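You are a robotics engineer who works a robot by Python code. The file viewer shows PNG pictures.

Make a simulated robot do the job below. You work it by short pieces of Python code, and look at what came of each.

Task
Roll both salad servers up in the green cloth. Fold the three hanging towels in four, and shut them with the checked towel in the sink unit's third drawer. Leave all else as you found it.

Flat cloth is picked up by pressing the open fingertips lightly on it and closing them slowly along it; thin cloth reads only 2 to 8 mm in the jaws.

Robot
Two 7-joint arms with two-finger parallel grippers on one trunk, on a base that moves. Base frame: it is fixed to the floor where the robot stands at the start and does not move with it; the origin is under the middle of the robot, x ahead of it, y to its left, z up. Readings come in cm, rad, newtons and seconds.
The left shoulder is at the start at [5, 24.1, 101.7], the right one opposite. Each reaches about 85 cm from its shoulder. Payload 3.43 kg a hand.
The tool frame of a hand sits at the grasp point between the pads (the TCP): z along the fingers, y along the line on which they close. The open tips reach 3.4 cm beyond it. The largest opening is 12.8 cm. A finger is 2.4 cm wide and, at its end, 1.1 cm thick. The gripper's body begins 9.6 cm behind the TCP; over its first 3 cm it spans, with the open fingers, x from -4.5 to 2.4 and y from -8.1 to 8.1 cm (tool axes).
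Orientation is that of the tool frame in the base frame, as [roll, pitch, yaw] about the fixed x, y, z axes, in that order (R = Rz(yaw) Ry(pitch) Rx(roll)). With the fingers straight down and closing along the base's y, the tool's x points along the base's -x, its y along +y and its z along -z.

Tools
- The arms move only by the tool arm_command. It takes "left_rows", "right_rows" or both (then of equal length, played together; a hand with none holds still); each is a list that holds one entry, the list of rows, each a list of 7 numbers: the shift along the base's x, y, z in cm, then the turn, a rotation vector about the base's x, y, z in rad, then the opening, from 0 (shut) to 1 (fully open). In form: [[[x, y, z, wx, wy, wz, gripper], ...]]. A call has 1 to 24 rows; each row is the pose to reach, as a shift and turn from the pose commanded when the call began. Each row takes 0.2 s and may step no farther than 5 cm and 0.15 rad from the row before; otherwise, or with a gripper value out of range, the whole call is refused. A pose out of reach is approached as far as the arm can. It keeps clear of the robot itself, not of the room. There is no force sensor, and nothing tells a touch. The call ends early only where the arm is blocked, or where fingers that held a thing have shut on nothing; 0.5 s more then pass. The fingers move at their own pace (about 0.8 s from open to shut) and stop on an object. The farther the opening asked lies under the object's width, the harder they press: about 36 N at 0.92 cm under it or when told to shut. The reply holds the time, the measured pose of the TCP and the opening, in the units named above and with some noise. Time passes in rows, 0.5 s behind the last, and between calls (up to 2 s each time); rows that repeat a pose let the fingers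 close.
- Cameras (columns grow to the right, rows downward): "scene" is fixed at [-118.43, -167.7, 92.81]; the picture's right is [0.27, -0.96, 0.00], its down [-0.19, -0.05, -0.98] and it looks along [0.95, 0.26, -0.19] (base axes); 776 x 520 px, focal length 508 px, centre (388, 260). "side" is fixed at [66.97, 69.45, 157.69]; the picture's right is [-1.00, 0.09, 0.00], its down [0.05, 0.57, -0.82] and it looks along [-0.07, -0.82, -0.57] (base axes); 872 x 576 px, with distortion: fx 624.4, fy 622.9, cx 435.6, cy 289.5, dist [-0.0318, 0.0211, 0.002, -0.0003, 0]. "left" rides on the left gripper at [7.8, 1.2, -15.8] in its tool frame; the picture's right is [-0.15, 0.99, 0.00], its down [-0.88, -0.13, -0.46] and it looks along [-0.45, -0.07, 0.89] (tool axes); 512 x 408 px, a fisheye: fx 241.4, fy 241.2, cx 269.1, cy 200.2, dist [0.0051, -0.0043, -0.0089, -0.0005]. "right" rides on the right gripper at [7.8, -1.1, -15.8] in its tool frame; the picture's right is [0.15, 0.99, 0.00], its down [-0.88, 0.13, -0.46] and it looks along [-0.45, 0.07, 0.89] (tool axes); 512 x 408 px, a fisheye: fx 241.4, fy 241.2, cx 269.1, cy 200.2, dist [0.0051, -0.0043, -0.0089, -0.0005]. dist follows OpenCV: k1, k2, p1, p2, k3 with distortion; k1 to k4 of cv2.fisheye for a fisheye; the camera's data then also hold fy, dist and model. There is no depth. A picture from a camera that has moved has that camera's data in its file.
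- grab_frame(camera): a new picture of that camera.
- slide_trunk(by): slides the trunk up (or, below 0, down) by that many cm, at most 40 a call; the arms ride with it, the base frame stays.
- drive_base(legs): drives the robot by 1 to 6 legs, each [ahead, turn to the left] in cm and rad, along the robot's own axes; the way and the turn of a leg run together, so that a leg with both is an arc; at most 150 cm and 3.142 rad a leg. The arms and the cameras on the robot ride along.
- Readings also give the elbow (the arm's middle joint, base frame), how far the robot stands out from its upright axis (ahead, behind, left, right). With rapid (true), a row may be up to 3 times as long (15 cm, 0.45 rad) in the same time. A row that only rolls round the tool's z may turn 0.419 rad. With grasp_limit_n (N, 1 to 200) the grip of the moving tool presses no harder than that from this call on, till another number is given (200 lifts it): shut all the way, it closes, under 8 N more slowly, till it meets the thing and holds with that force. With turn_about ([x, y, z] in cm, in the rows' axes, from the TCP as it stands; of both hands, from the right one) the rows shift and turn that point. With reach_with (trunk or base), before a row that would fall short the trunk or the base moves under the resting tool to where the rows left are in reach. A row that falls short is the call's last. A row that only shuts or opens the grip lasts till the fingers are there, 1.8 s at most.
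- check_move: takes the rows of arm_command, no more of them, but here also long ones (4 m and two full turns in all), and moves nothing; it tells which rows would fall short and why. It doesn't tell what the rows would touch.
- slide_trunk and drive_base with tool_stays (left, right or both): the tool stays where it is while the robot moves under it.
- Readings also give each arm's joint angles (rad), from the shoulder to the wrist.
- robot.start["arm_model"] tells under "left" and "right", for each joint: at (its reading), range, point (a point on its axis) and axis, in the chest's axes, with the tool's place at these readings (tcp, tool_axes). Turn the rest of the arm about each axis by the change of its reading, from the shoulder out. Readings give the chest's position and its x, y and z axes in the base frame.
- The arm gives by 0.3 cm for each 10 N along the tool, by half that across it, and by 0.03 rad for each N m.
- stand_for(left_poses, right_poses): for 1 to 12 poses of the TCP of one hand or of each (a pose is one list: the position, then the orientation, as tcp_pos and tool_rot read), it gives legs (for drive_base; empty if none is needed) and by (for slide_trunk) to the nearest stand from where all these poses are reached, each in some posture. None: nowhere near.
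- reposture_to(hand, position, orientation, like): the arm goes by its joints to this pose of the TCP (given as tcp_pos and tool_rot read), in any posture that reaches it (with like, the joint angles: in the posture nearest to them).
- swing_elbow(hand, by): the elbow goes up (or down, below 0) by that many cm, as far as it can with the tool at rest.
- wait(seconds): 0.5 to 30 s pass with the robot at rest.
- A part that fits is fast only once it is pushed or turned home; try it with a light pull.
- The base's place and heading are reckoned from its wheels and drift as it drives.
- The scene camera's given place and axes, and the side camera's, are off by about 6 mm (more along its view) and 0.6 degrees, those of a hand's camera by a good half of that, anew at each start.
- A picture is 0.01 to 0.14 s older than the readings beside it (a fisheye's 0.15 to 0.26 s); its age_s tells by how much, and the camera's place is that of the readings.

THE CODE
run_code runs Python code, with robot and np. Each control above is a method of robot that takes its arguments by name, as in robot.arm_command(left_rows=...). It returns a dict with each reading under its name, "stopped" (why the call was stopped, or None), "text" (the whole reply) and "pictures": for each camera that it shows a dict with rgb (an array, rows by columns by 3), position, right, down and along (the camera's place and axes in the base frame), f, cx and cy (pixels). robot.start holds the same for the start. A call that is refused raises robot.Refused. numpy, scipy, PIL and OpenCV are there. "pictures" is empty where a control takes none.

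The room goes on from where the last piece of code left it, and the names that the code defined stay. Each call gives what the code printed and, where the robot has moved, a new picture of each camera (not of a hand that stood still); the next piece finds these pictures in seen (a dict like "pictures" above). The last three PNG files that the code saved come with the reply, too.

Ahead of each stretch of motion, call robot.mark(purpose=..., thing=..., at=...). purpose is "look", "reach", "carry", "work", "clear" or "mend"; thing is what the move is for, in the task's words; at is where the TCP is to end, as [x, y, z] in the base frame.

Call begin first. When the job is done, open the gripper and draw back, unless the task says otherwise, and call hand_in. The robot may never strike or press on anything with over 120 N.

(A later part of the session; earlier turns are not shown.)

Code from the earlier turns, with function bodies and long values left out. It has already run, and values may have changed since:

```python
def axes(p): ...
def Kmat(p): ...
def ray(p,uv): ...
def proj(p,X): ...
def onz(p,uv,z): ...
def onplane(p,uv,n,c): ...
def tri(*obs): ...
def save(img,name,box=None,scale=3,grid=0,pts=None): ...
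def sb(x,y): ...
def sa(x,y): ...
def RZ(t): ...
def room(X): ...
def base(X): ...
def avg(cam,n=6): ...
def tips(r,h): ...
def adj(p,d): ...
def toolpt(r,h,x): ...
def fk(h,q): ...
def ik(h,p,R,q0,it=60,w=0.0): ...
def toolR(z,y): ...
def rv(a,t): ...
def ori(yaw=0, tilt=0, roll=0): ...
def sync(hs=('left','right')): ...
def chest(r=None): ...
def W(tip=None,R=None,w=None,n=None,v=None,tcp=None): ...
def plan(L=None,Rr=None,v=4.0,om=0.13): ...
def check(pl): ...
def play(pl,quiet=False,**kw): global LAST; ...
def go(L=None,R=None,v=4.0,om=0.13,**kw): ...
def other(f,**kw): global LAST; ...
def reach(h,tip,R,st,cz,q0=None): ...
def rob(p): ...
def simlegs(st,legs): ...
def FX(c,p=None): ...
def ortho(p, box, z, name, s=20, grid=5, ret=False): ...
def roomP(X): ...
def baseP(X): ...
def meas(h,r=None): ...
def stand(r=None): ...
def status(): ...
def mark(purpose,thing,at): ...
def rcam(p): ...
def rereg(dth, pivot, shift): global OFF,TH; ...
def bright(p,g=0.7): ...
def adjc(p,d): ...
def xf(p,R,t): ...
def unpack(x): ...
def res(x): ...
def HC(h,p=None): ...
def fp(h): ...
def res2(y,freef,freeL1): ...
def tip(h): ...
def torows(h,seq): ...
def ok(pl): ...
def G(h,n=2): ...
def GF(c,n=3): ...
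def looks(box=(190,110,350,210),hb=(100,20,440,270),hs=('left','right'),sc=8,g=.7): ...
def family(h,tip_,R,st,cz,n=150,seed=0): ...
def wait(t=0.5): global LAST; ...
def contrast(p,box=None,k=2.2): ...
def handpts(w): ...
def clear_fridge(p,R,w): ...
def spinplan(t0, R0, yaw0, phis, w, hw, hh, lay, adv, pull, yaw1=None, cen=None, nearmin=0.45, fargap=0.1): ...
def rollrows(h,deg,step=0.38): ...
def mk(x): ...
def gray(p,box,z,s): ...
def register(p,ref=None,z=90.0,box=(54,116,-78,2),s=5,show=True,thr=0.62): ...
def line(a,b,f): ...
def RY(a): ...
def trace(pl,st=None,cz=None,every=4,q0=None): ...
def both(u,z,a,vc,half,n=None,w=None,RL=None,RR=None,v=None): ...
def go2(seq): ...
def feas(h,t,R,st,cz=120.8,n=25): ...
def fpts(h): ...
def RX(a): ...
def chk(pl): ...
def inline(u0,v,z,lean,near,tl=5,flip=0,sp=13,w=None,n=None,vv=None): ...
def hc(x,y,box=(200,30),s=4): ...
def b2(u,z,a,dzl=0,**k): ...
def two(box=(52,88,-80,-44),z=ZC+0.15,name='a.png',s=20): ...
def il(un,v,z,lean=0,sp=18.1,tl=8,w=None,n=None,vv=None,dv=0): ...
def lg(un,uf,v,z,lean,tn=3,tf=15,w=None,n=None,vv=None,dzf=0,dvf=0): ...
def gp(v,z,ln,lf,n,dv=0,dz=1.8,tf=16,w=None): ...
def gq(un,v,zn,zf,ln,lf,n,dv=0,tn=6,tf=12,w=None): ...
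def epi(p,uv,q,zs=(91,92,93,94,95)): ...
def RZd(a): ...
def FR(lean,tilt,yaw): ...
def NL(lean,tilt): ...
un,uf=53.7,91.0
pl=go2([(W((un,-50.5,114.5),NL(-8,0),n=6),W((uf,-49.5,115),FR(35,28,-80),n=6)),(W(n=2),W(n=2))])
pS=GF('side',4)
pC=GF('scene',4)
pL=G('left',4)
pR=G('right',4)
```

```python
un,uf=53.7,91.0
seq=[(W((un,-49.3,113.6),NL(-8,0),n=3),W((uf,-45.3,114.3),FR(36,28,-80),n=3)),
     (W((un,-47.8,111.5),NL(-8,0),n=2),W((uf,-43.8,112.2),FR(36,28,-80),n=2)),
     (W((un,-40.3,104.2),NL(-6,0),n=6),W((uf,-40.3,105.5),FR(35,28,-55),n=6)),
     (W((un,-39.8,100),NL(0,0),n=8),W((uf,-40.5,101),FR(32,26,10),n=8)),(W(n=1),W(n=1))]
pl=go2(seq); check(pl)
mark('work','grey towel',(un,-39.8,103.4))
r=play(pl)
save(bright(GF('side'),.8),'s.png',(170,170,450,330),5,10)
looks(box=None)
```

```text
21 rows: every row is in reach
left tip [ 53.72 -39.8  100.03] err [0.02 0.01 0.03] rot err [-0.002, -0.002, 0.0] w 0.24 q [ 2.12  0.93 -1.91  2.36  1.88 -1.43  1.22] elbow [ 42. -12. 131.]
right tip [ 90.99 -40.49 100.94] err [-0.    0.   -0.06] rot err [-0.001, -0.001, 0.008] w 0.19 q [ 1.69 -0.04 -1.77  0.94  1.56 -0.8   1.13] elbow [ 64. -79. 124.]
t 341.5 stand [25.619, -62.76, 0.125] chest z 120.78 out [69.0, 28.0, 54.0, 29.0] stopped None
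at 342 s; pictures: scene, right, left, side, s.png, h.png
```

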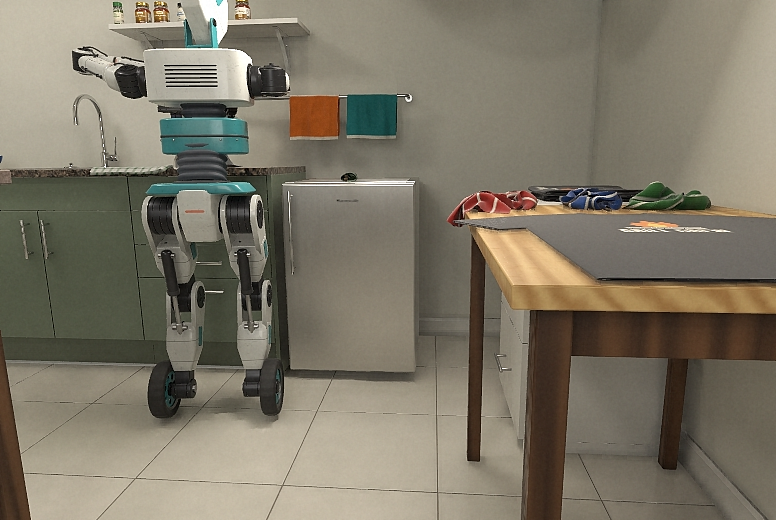

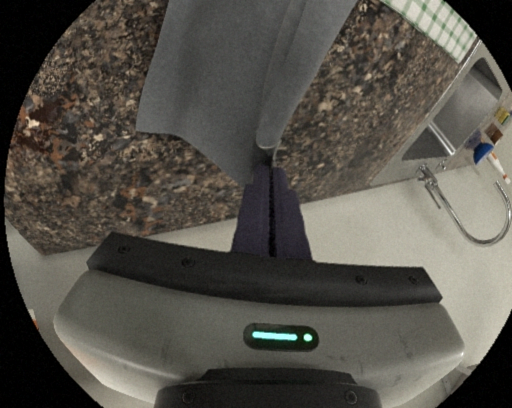

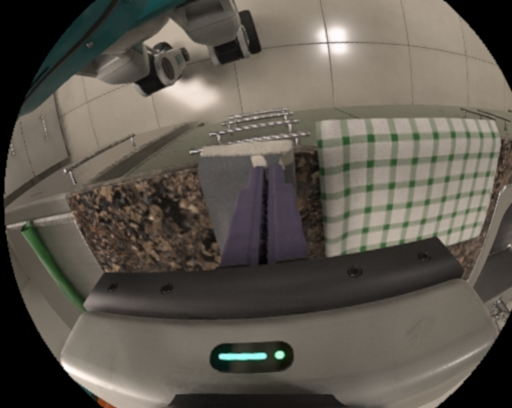

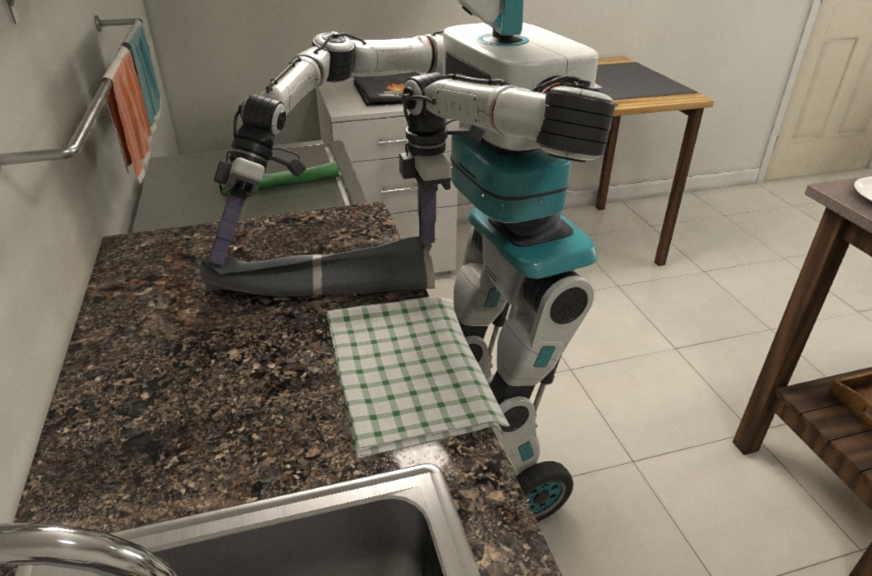

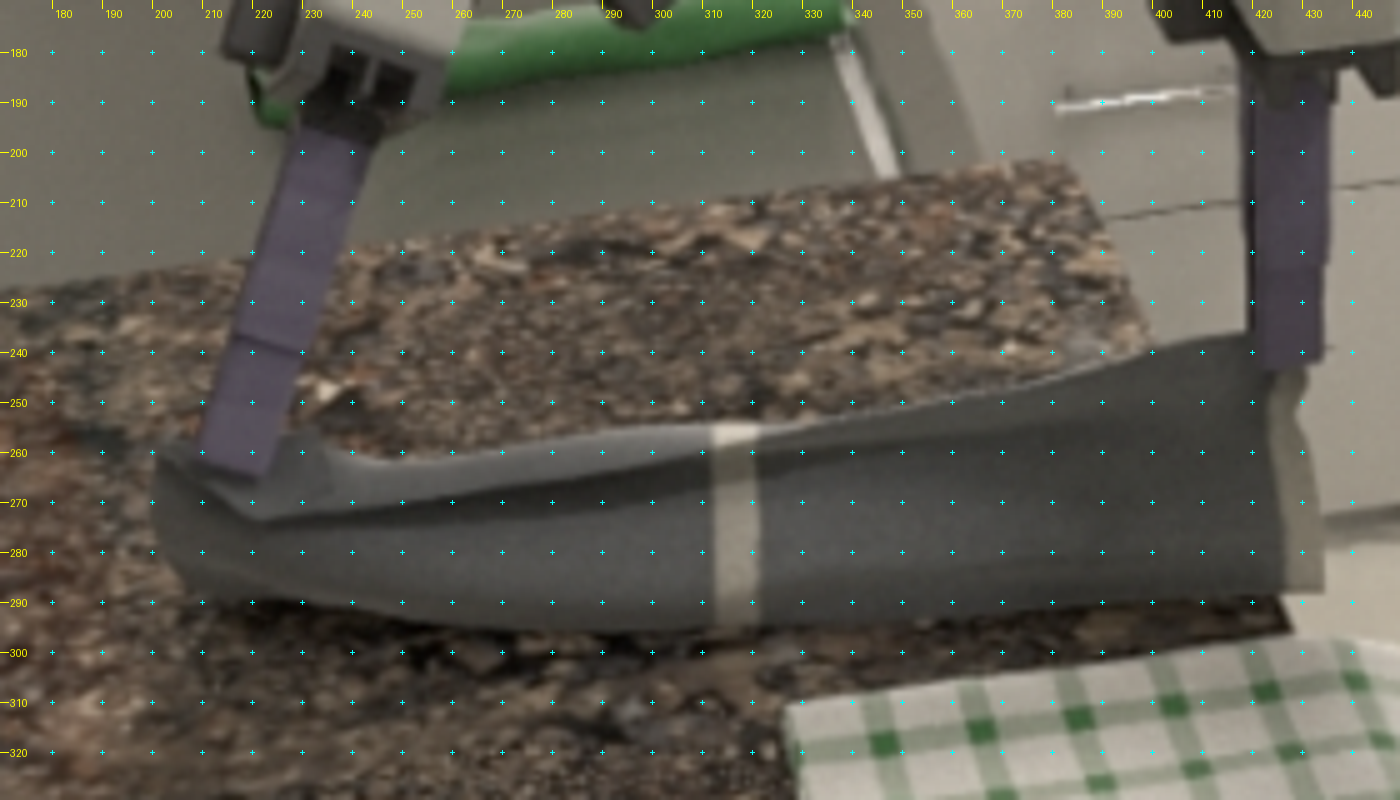

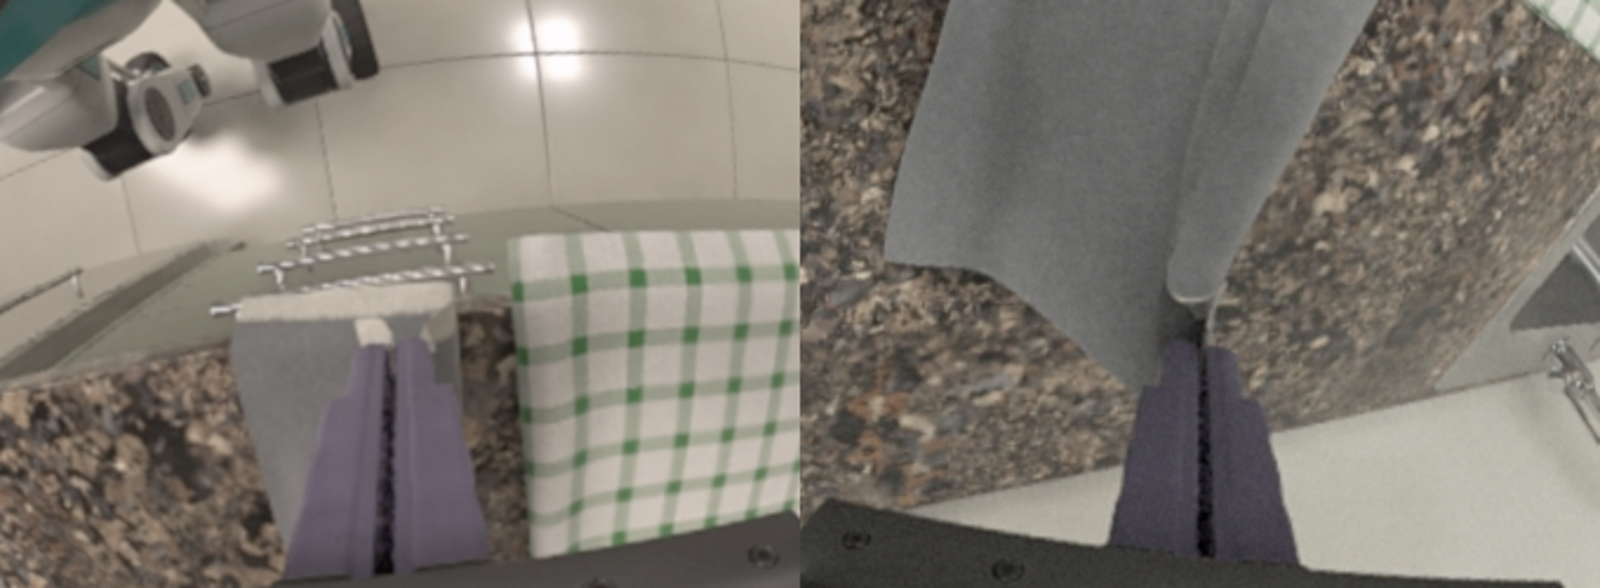

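```python
pS=GF('side',4); pL=G('left',4); pR=G('right',4)
ortho(pL,(46,76,-58,-30),91.15,'a.png',s=30)
ortho(pR,(66,102,-58,-30),91.15,'b.png',s=30)
```

```text
at 342 s; pictures: a.png, b.png
```

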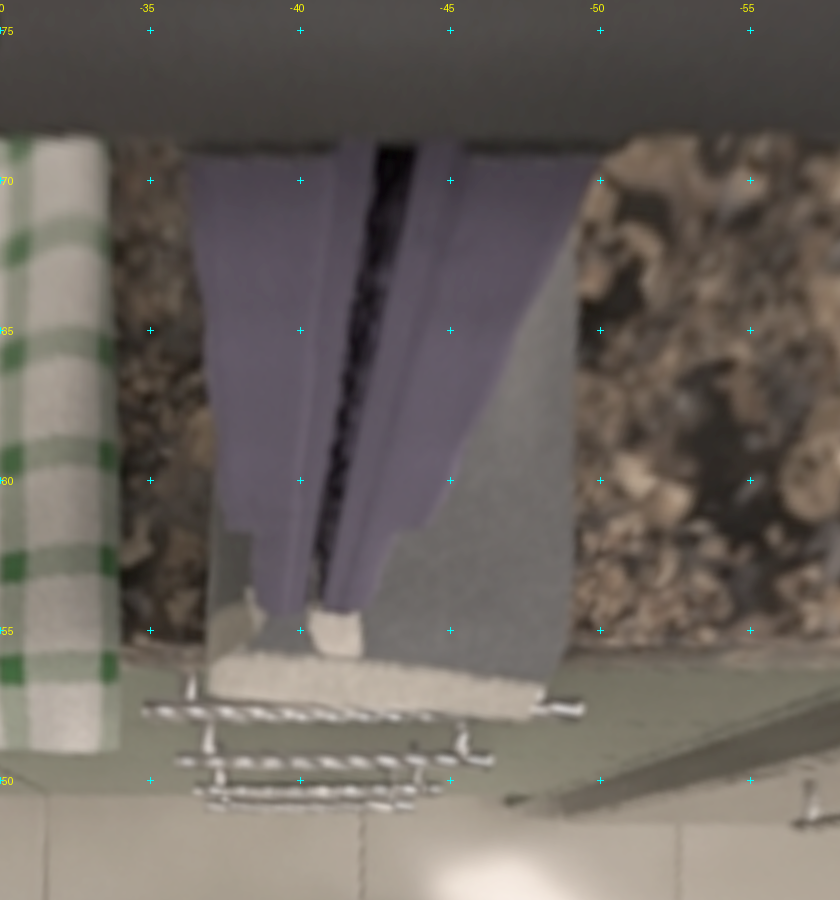

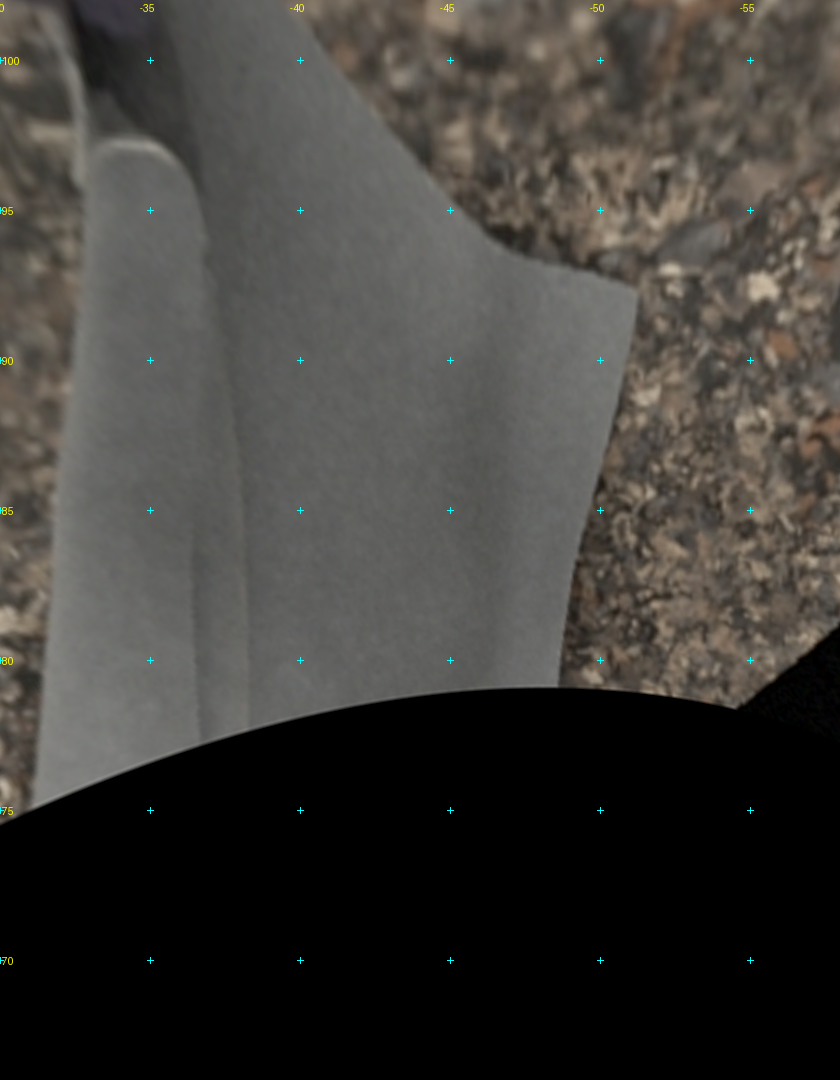

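```python
seq=[(W((un,-41.3,96.5),NL(6,0),n=6),W((uf,-42.5,97.3),FR(28,25,55),n=6)),
     (W((un,-44.6,92.8),NL(15,0),n=6),W((uf,-47.6,93.6),FR(18,22,97),n=6)),(W(n=1),W(n=1))]
pl=go2(seq); check(pl)
mark('work','grey towel',(un,-45.5,96))
r=play(pl)
pS=GF('side',4); pL=G('left',4); pR=G('right',4)
save(bright(pS,.7),'s.png',(190,220,450,320),6,10)
ortho(pL,(46,76,-58,-30),91.3,'a.png',s=30)
ortho(pR,(66,102,-58,-30),91.3,'b.png',s=30)
```

```text
15 rows: every row is in reach
left tip [ 53.69 -44.62  92.82] err [-0.02  0.    0.03] rot err [-0.007, 0.0, -0.004] w 0.24 q [ 1.97  0.41 -2.01  2.26  1.71 -1.39  1.61] elbow [ 53. -24. 131.]
right tip [ 90.94 -47.65  93.57] err [-0.04 -0.04 -0.02] rot err [-0.003, 0.005, 0.005] w 0.19 q [ 1.64 -0.02 -1.85  0.9   1.6  -0.95 -0.54] elbow [ 64. -79. 122.]
t 345.1 stand [25.619, -62.76, 0.125] chest z 120.74 out [68.0, 28.0, 41.0, 30.0] stopped None
at 345 s; pictures: scene, right, left, side, s.png, a.png, b.png
```

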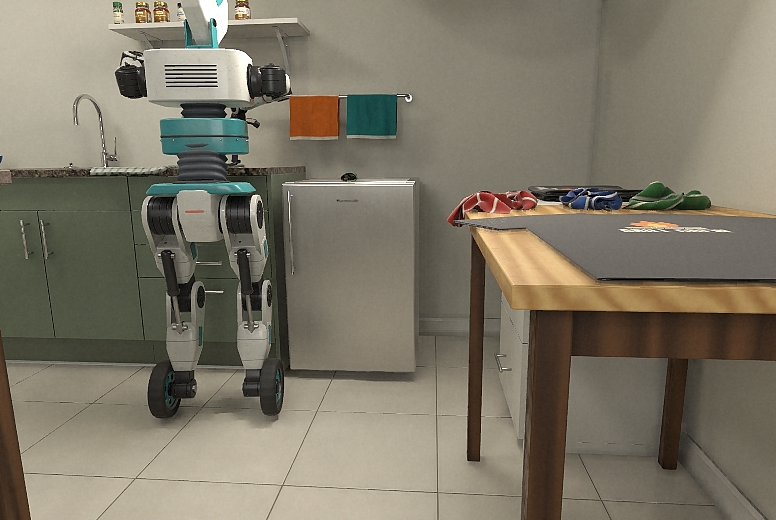

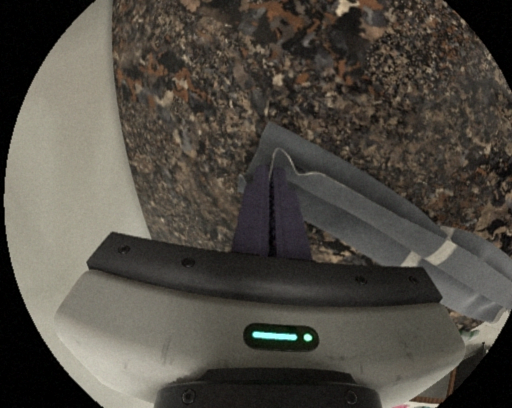

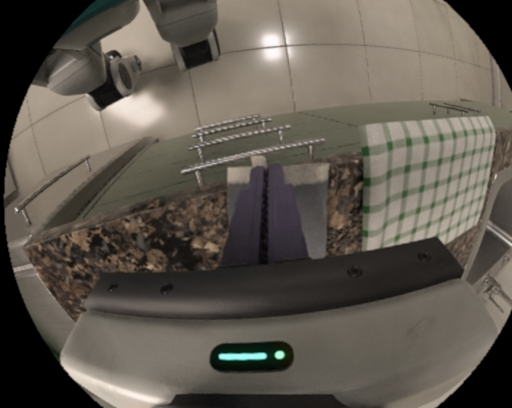

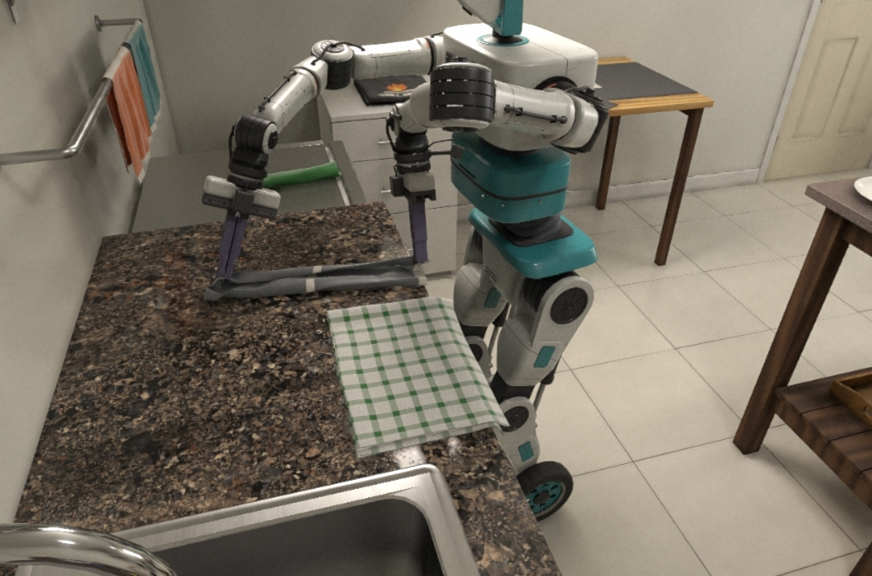

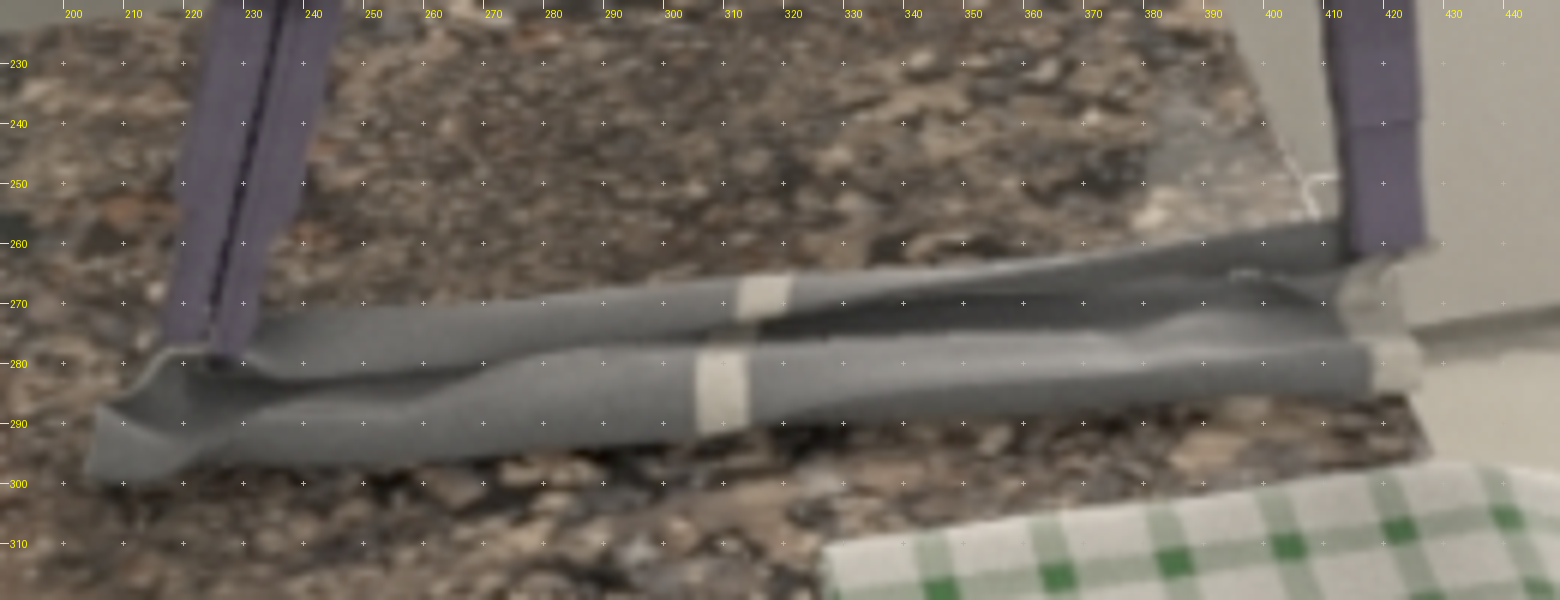

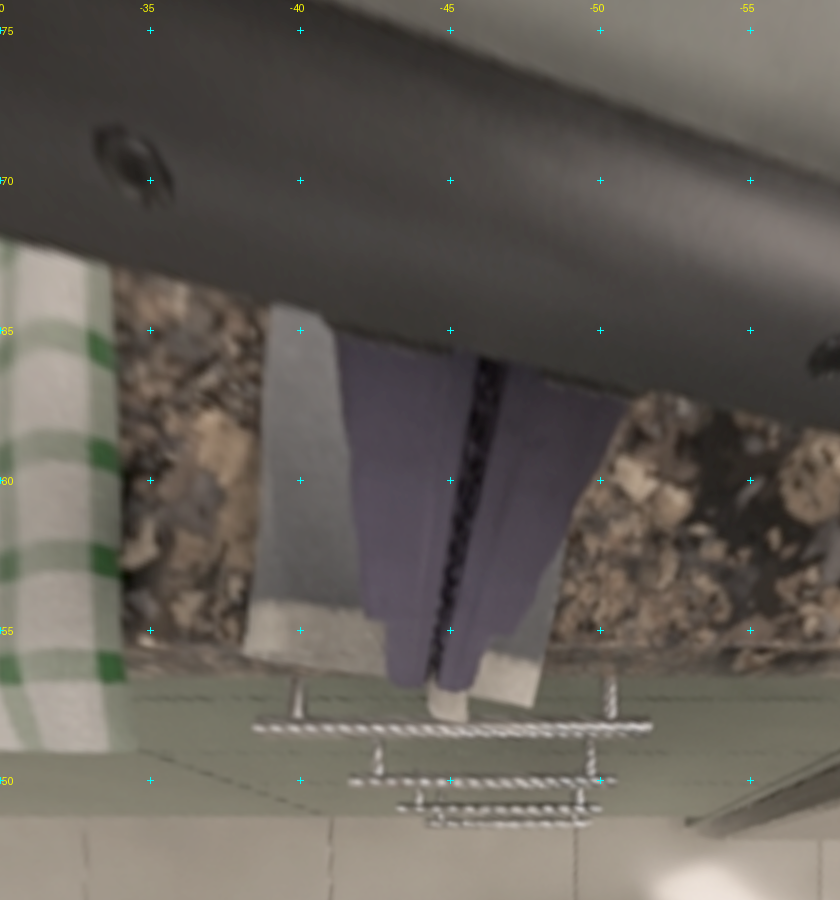

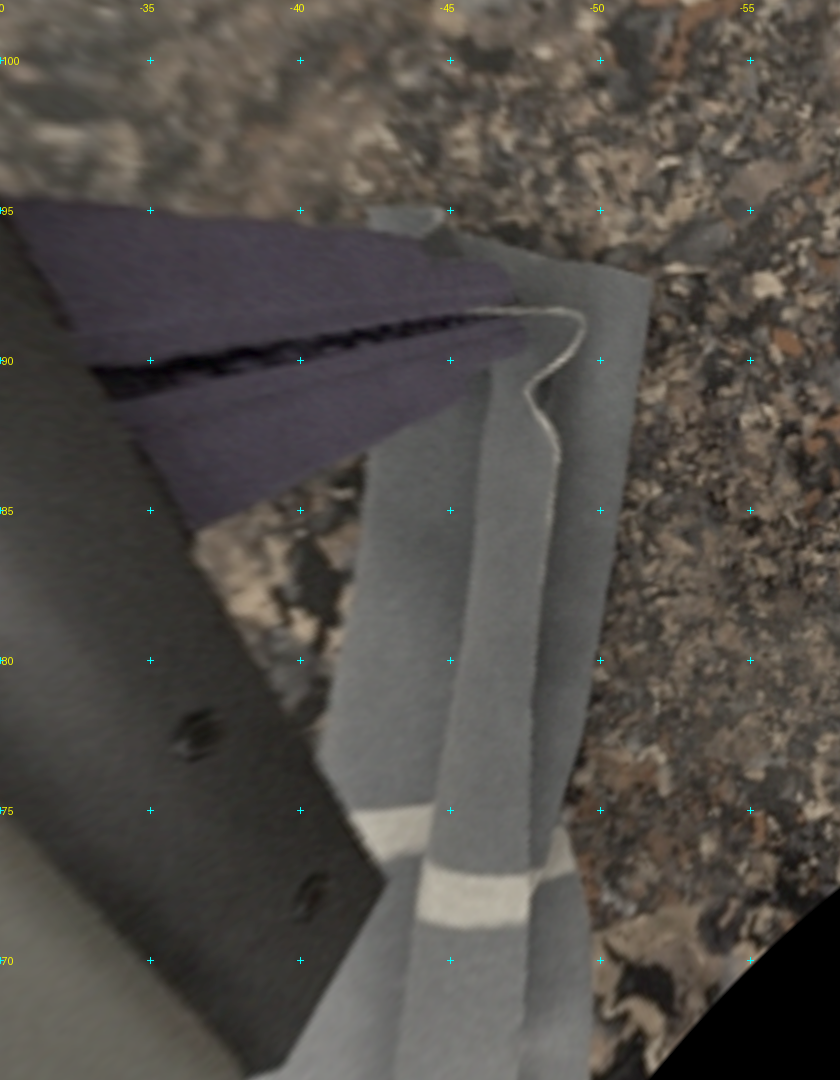

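```python
status()
un,uf=53.7,91.0
seq=[(W((un,-40.5,98.5),NL(5,0),n=4),W((uf,-41.5,99.5),FR(28,25,85),n=4)),
     (W((un,-38.0,100.0),NL(0,0),n=3),W((uf,-37.4,100.6),FR(33,27,75),n=3)),
     (W((un,-38.3,98.2),NL(3,0),n=2),W((uf,-37.6,98.2),FR(33,27,80),n=2)),
     (W((un,-40.5,95.5),NL(10,0),n=3),W((uf,-41,95.8),FR(28,25,90),n=3)),
     (W((un,-44.8,93.0),NL(20,0),n=4),W((uf,-47.6,93.6),FR(18,22,97),n=4)),(W(n=1),W(n=1))]
pl=go2(seq); check(pl)
```

```text
left tip [ 53.69 -44.62  92.82] err [-0.02  0.    0.03] rot err [-0.007, 0.0, -0.004] w 0.24 q [ 1.97  0.41 -2.01  2.26  1.71 -1.39  1.61] elbow [ 53. -24. 131.]
right tip [ 90.94 -47.65  93.57] err [-0.04 -0.04 -0.02] rot err [-0.003, 0.005, 0.005] w 0.19 q [ 1.64 -0.02 -1.85  0.9   1.6  -0.95 -0.54] elbow [ 64. -79. 122.]
t 345.1 stand [25.619, -62.76, 0.125] chest z 120.74 out [68.0, 28.0, 41.0, 30.0] stopped None
17 rows: every row is in reach
at 345 s; pictures: scene, side
```

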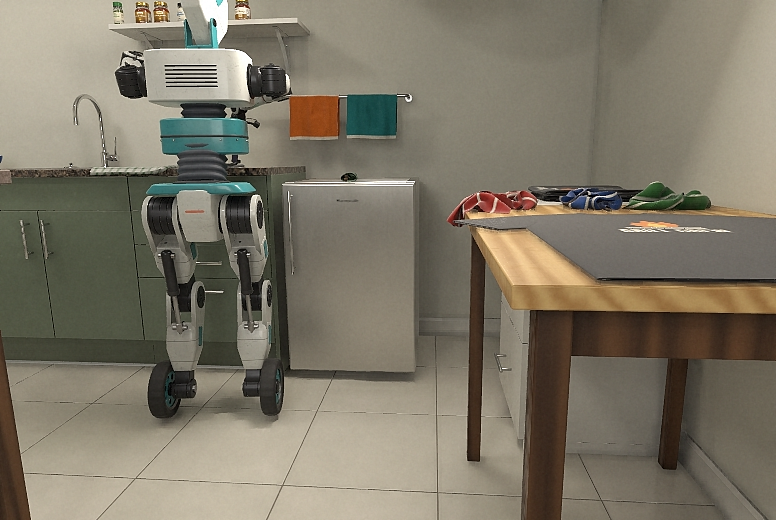

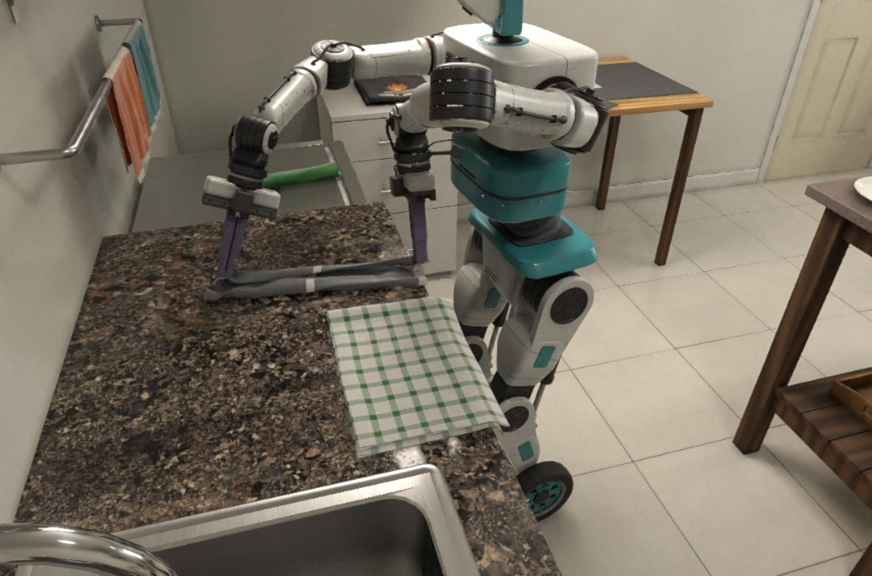

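```python
mark('work','grey towel',(un,-46,96.2))
r=play(pl)
pS=GF('side',4); pL=G('left',4); pR=G('right',4)
save(bright(pS,.7),'s.png',(190,220,450,320),6,10)
ortho(pL,(46,76,-58,-30),91.3,'a.png',s=30)
ortho(pR,(66,102,-58,-30),91.3,'b.png',s=30)
```

```text
left tip [ 53.65 -44.75  92.98] err [-0.04  0.05 -0.01] rot err [-0.001, 0.002, 0.003] w 0.24 q [ 1.96  0.31 -2.    2.22  1.74 -1.46  1.66] elbow [ 54. -27. 132.]
right tip [ 90.95 -47.64  93.62] err [-0.04 -0.03  0.02] rot err [-0.002, 0.004, 0.002] w 0.19 q [ 1.64 -0.02 -1.86  0.9   1.6  -0.94 -0.53] elbow [ 64. -80. 122.]
t 349.0 stand [25.619, -62.76, 0.125] chest z 120.71 out [68.0, 28.0, 39.0, 30.0] stopped None
at 349 s; pictures: scene, left, side, s.png, a.png, b.png
```

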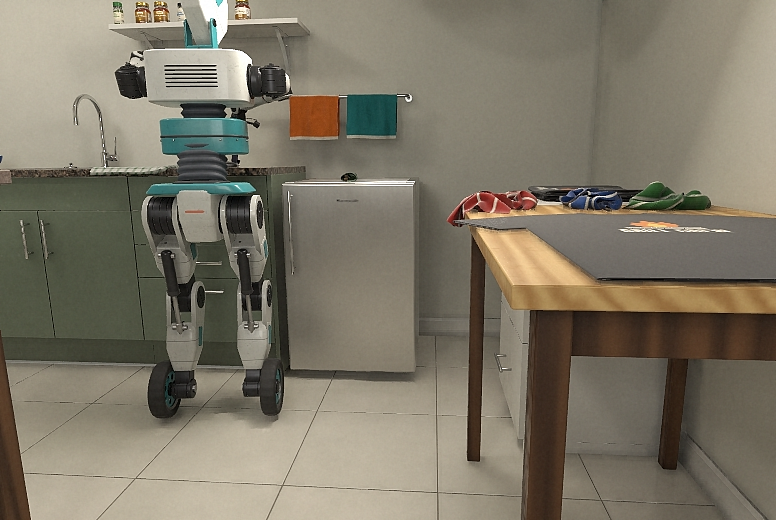

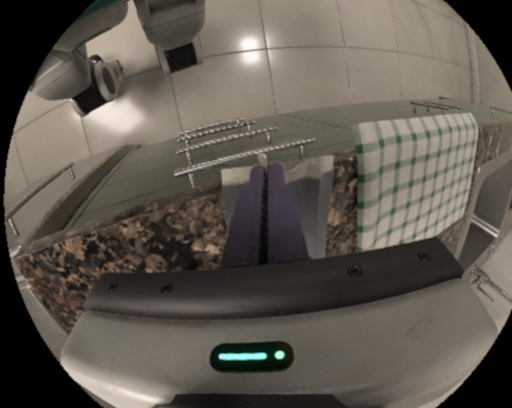

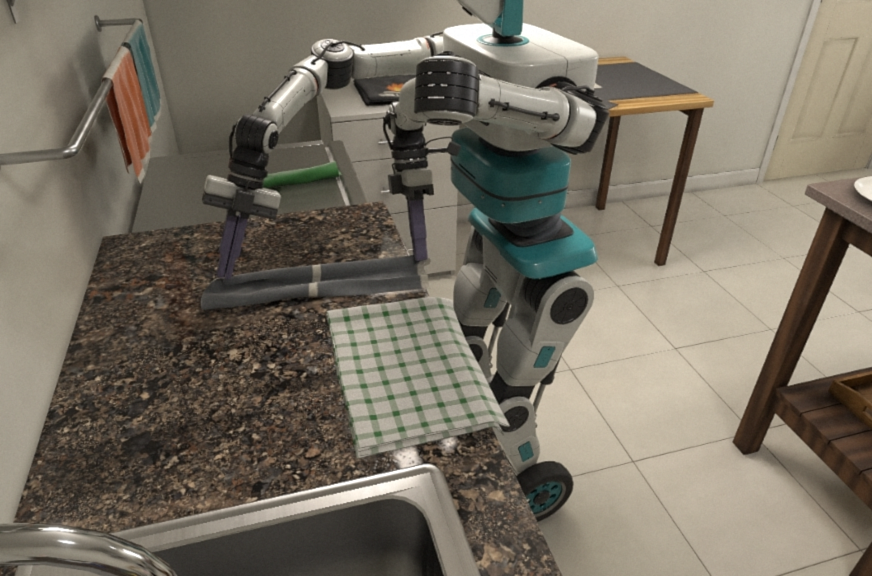

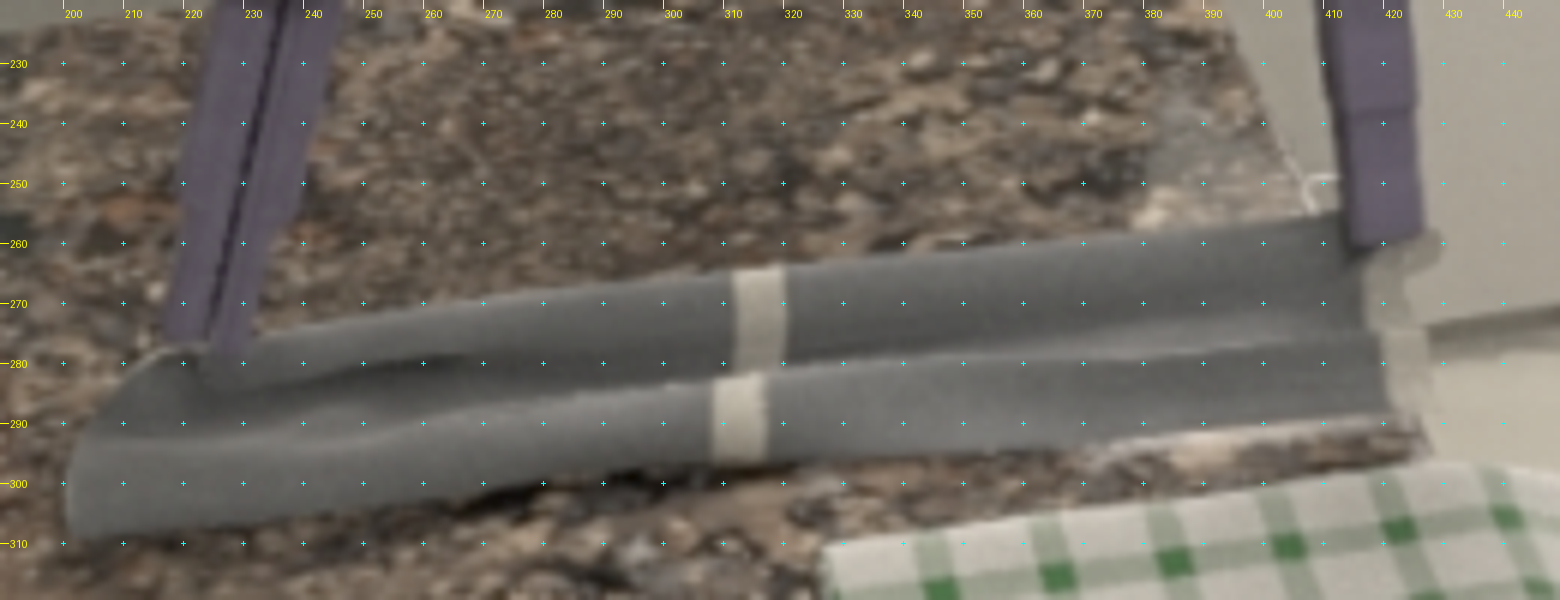

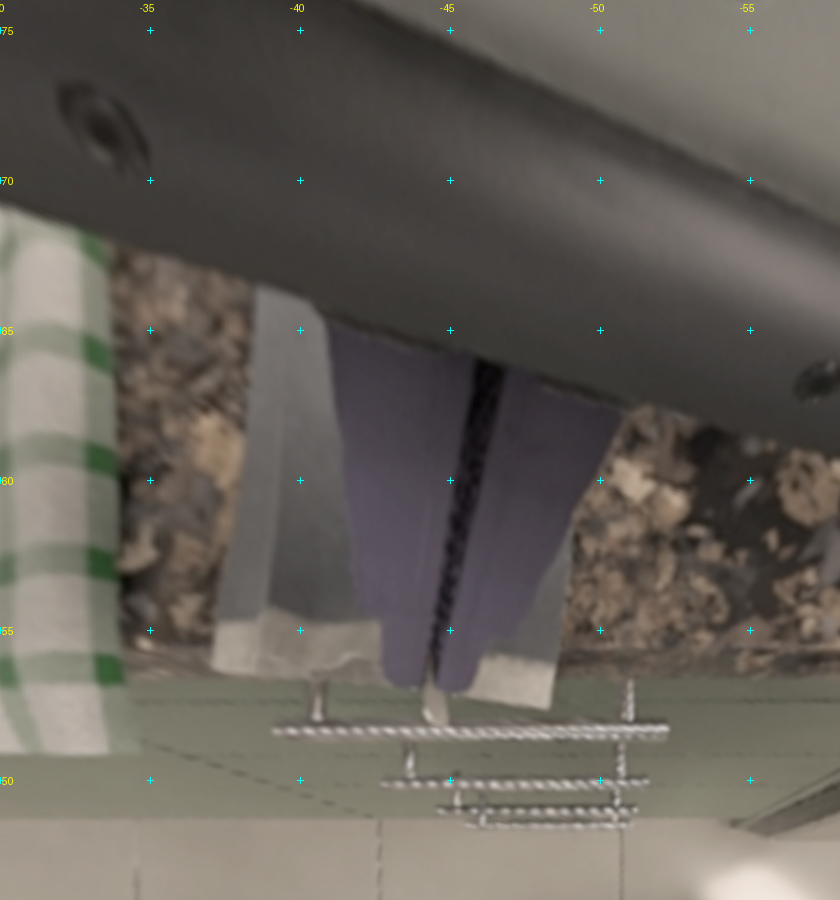

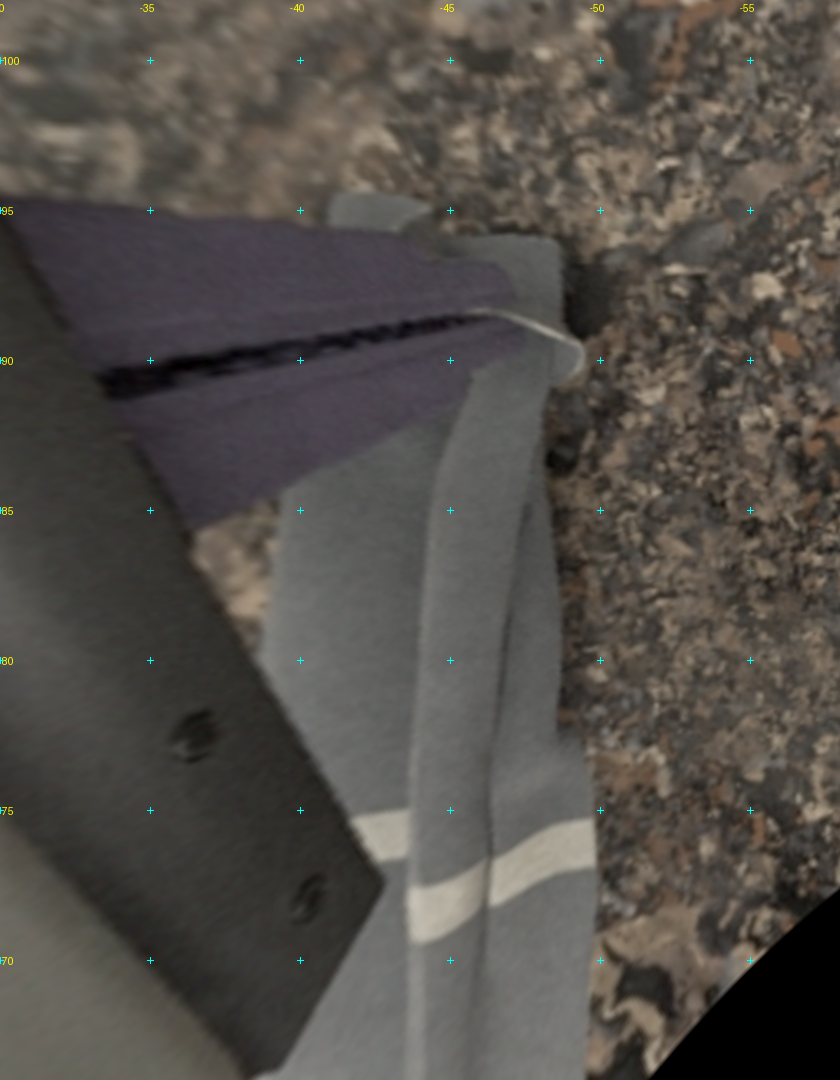

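```python
pS=GF('side',6); pR=G('right',6)
save(bright(pR,.6),'r.png',(215,90,512,330),5,10)
ortho(pS,(46,102,-58,-30),91.3,'b.png',s=20)
print(pR['position'])
```

```text
[ 85.63 -60.63 109.33]
at 349 s; pictures: r.png, b.png
```

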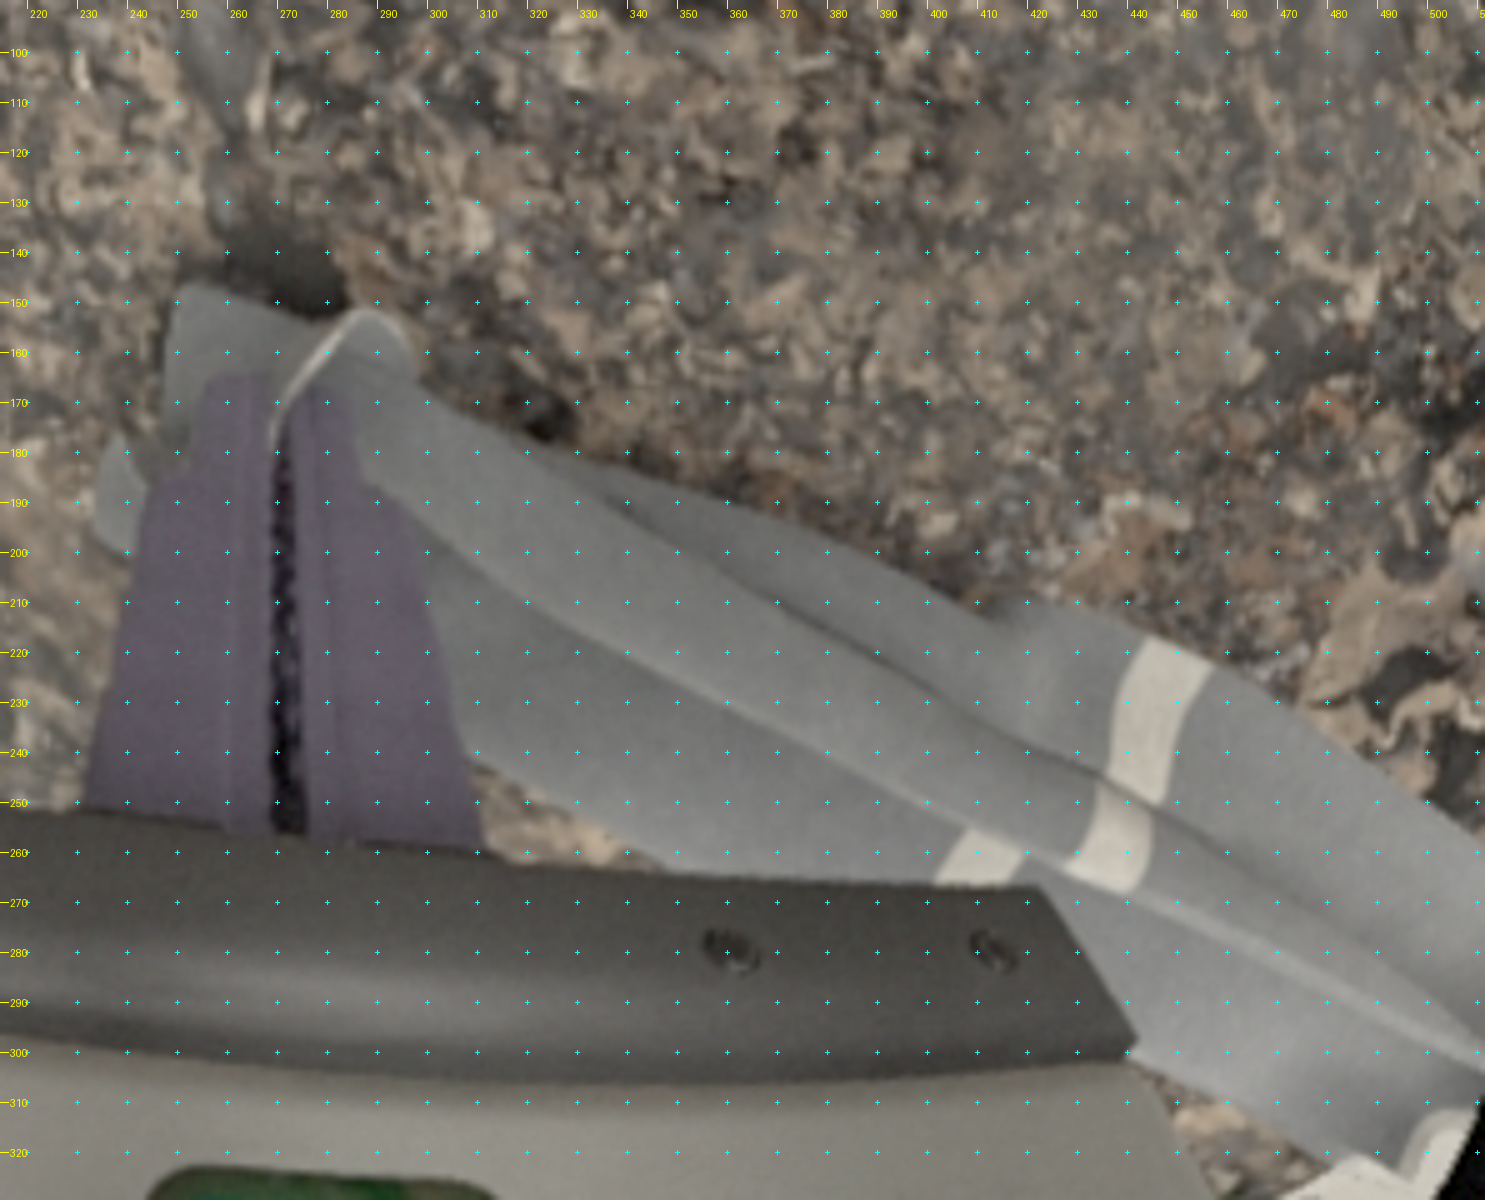

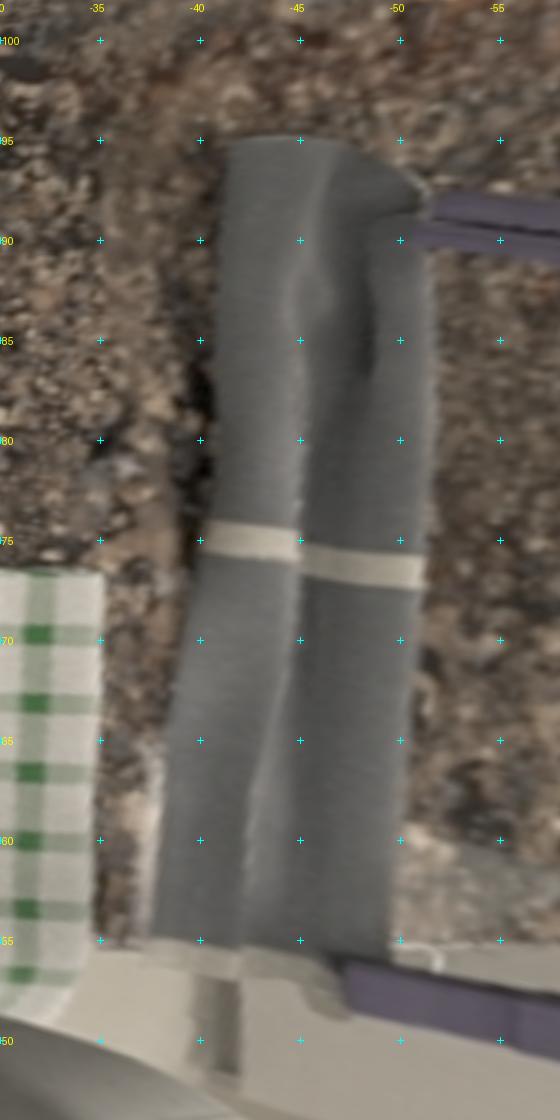

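```python
un,uf=55.0,92.3
lift=[(W((54.2,-42.5,101),NL(8,0),n=4),W((91.5,-44.5,102),FR(24,25,97),n=4)),
      (W((un,-42.5,115),NL(-5,0),n=6),W((uf,-45,115.8),FR(30,30,97),n=6)),(W(n=2),W(n=2))]
lay=[(W((un,-45,111.3),NL(-5,0),n=3),W((uf,-47.3,112),FR(28,30,97),n=3)),
     (W((un,-59.5,99),NL(-8,0),n=7),W((uf,-61.3,99.8),FR(18,26,95),n=7)),
     (W((un,-67.2,92.2),NL(-5,0),n=5),W((uf,-68.9,93),FR(8,22,92),n=5))]
check(go2(lift+lay))
pl=go2(lift); check(pl)
mark('mend','grey towel',(un,-42.5,118.4))
r=play(pl)
save(bright(GF('side'),.8),'s.png',(170,110,450,310),5,10)
looks(box=None)
```

```text
27 rows: every row is in reach
12 rows: every row is in reach
left tip [ 54.97 -42.43 115.05] err [-0.03  0.07  0.05] rot err [-0.0, 0.0, -0.004] w 0.24 q [ 2.3   0.85 -1.64  2.06  2.26 -1.68  1.13] elbow [ 41. -14. 135.]
right tip [ 92.24 -45.02 115.77] err [-0.05 -0.01 -0.02] rot err [-0.006, 0.001, 0.003] w 0.19 q [ 1.92  0.03 -1.66  0.94  1.65 -1.03 -0.46] elbow [ 62. -81. 131.]
t 351.6 stand [25.619, -62.76, 0.125] chest z 120.74 out [70.0, 28.0, 52.0, 30.0] stopped None
at 354 s; pictures: scene, right, left, side, s.png, h.png
```

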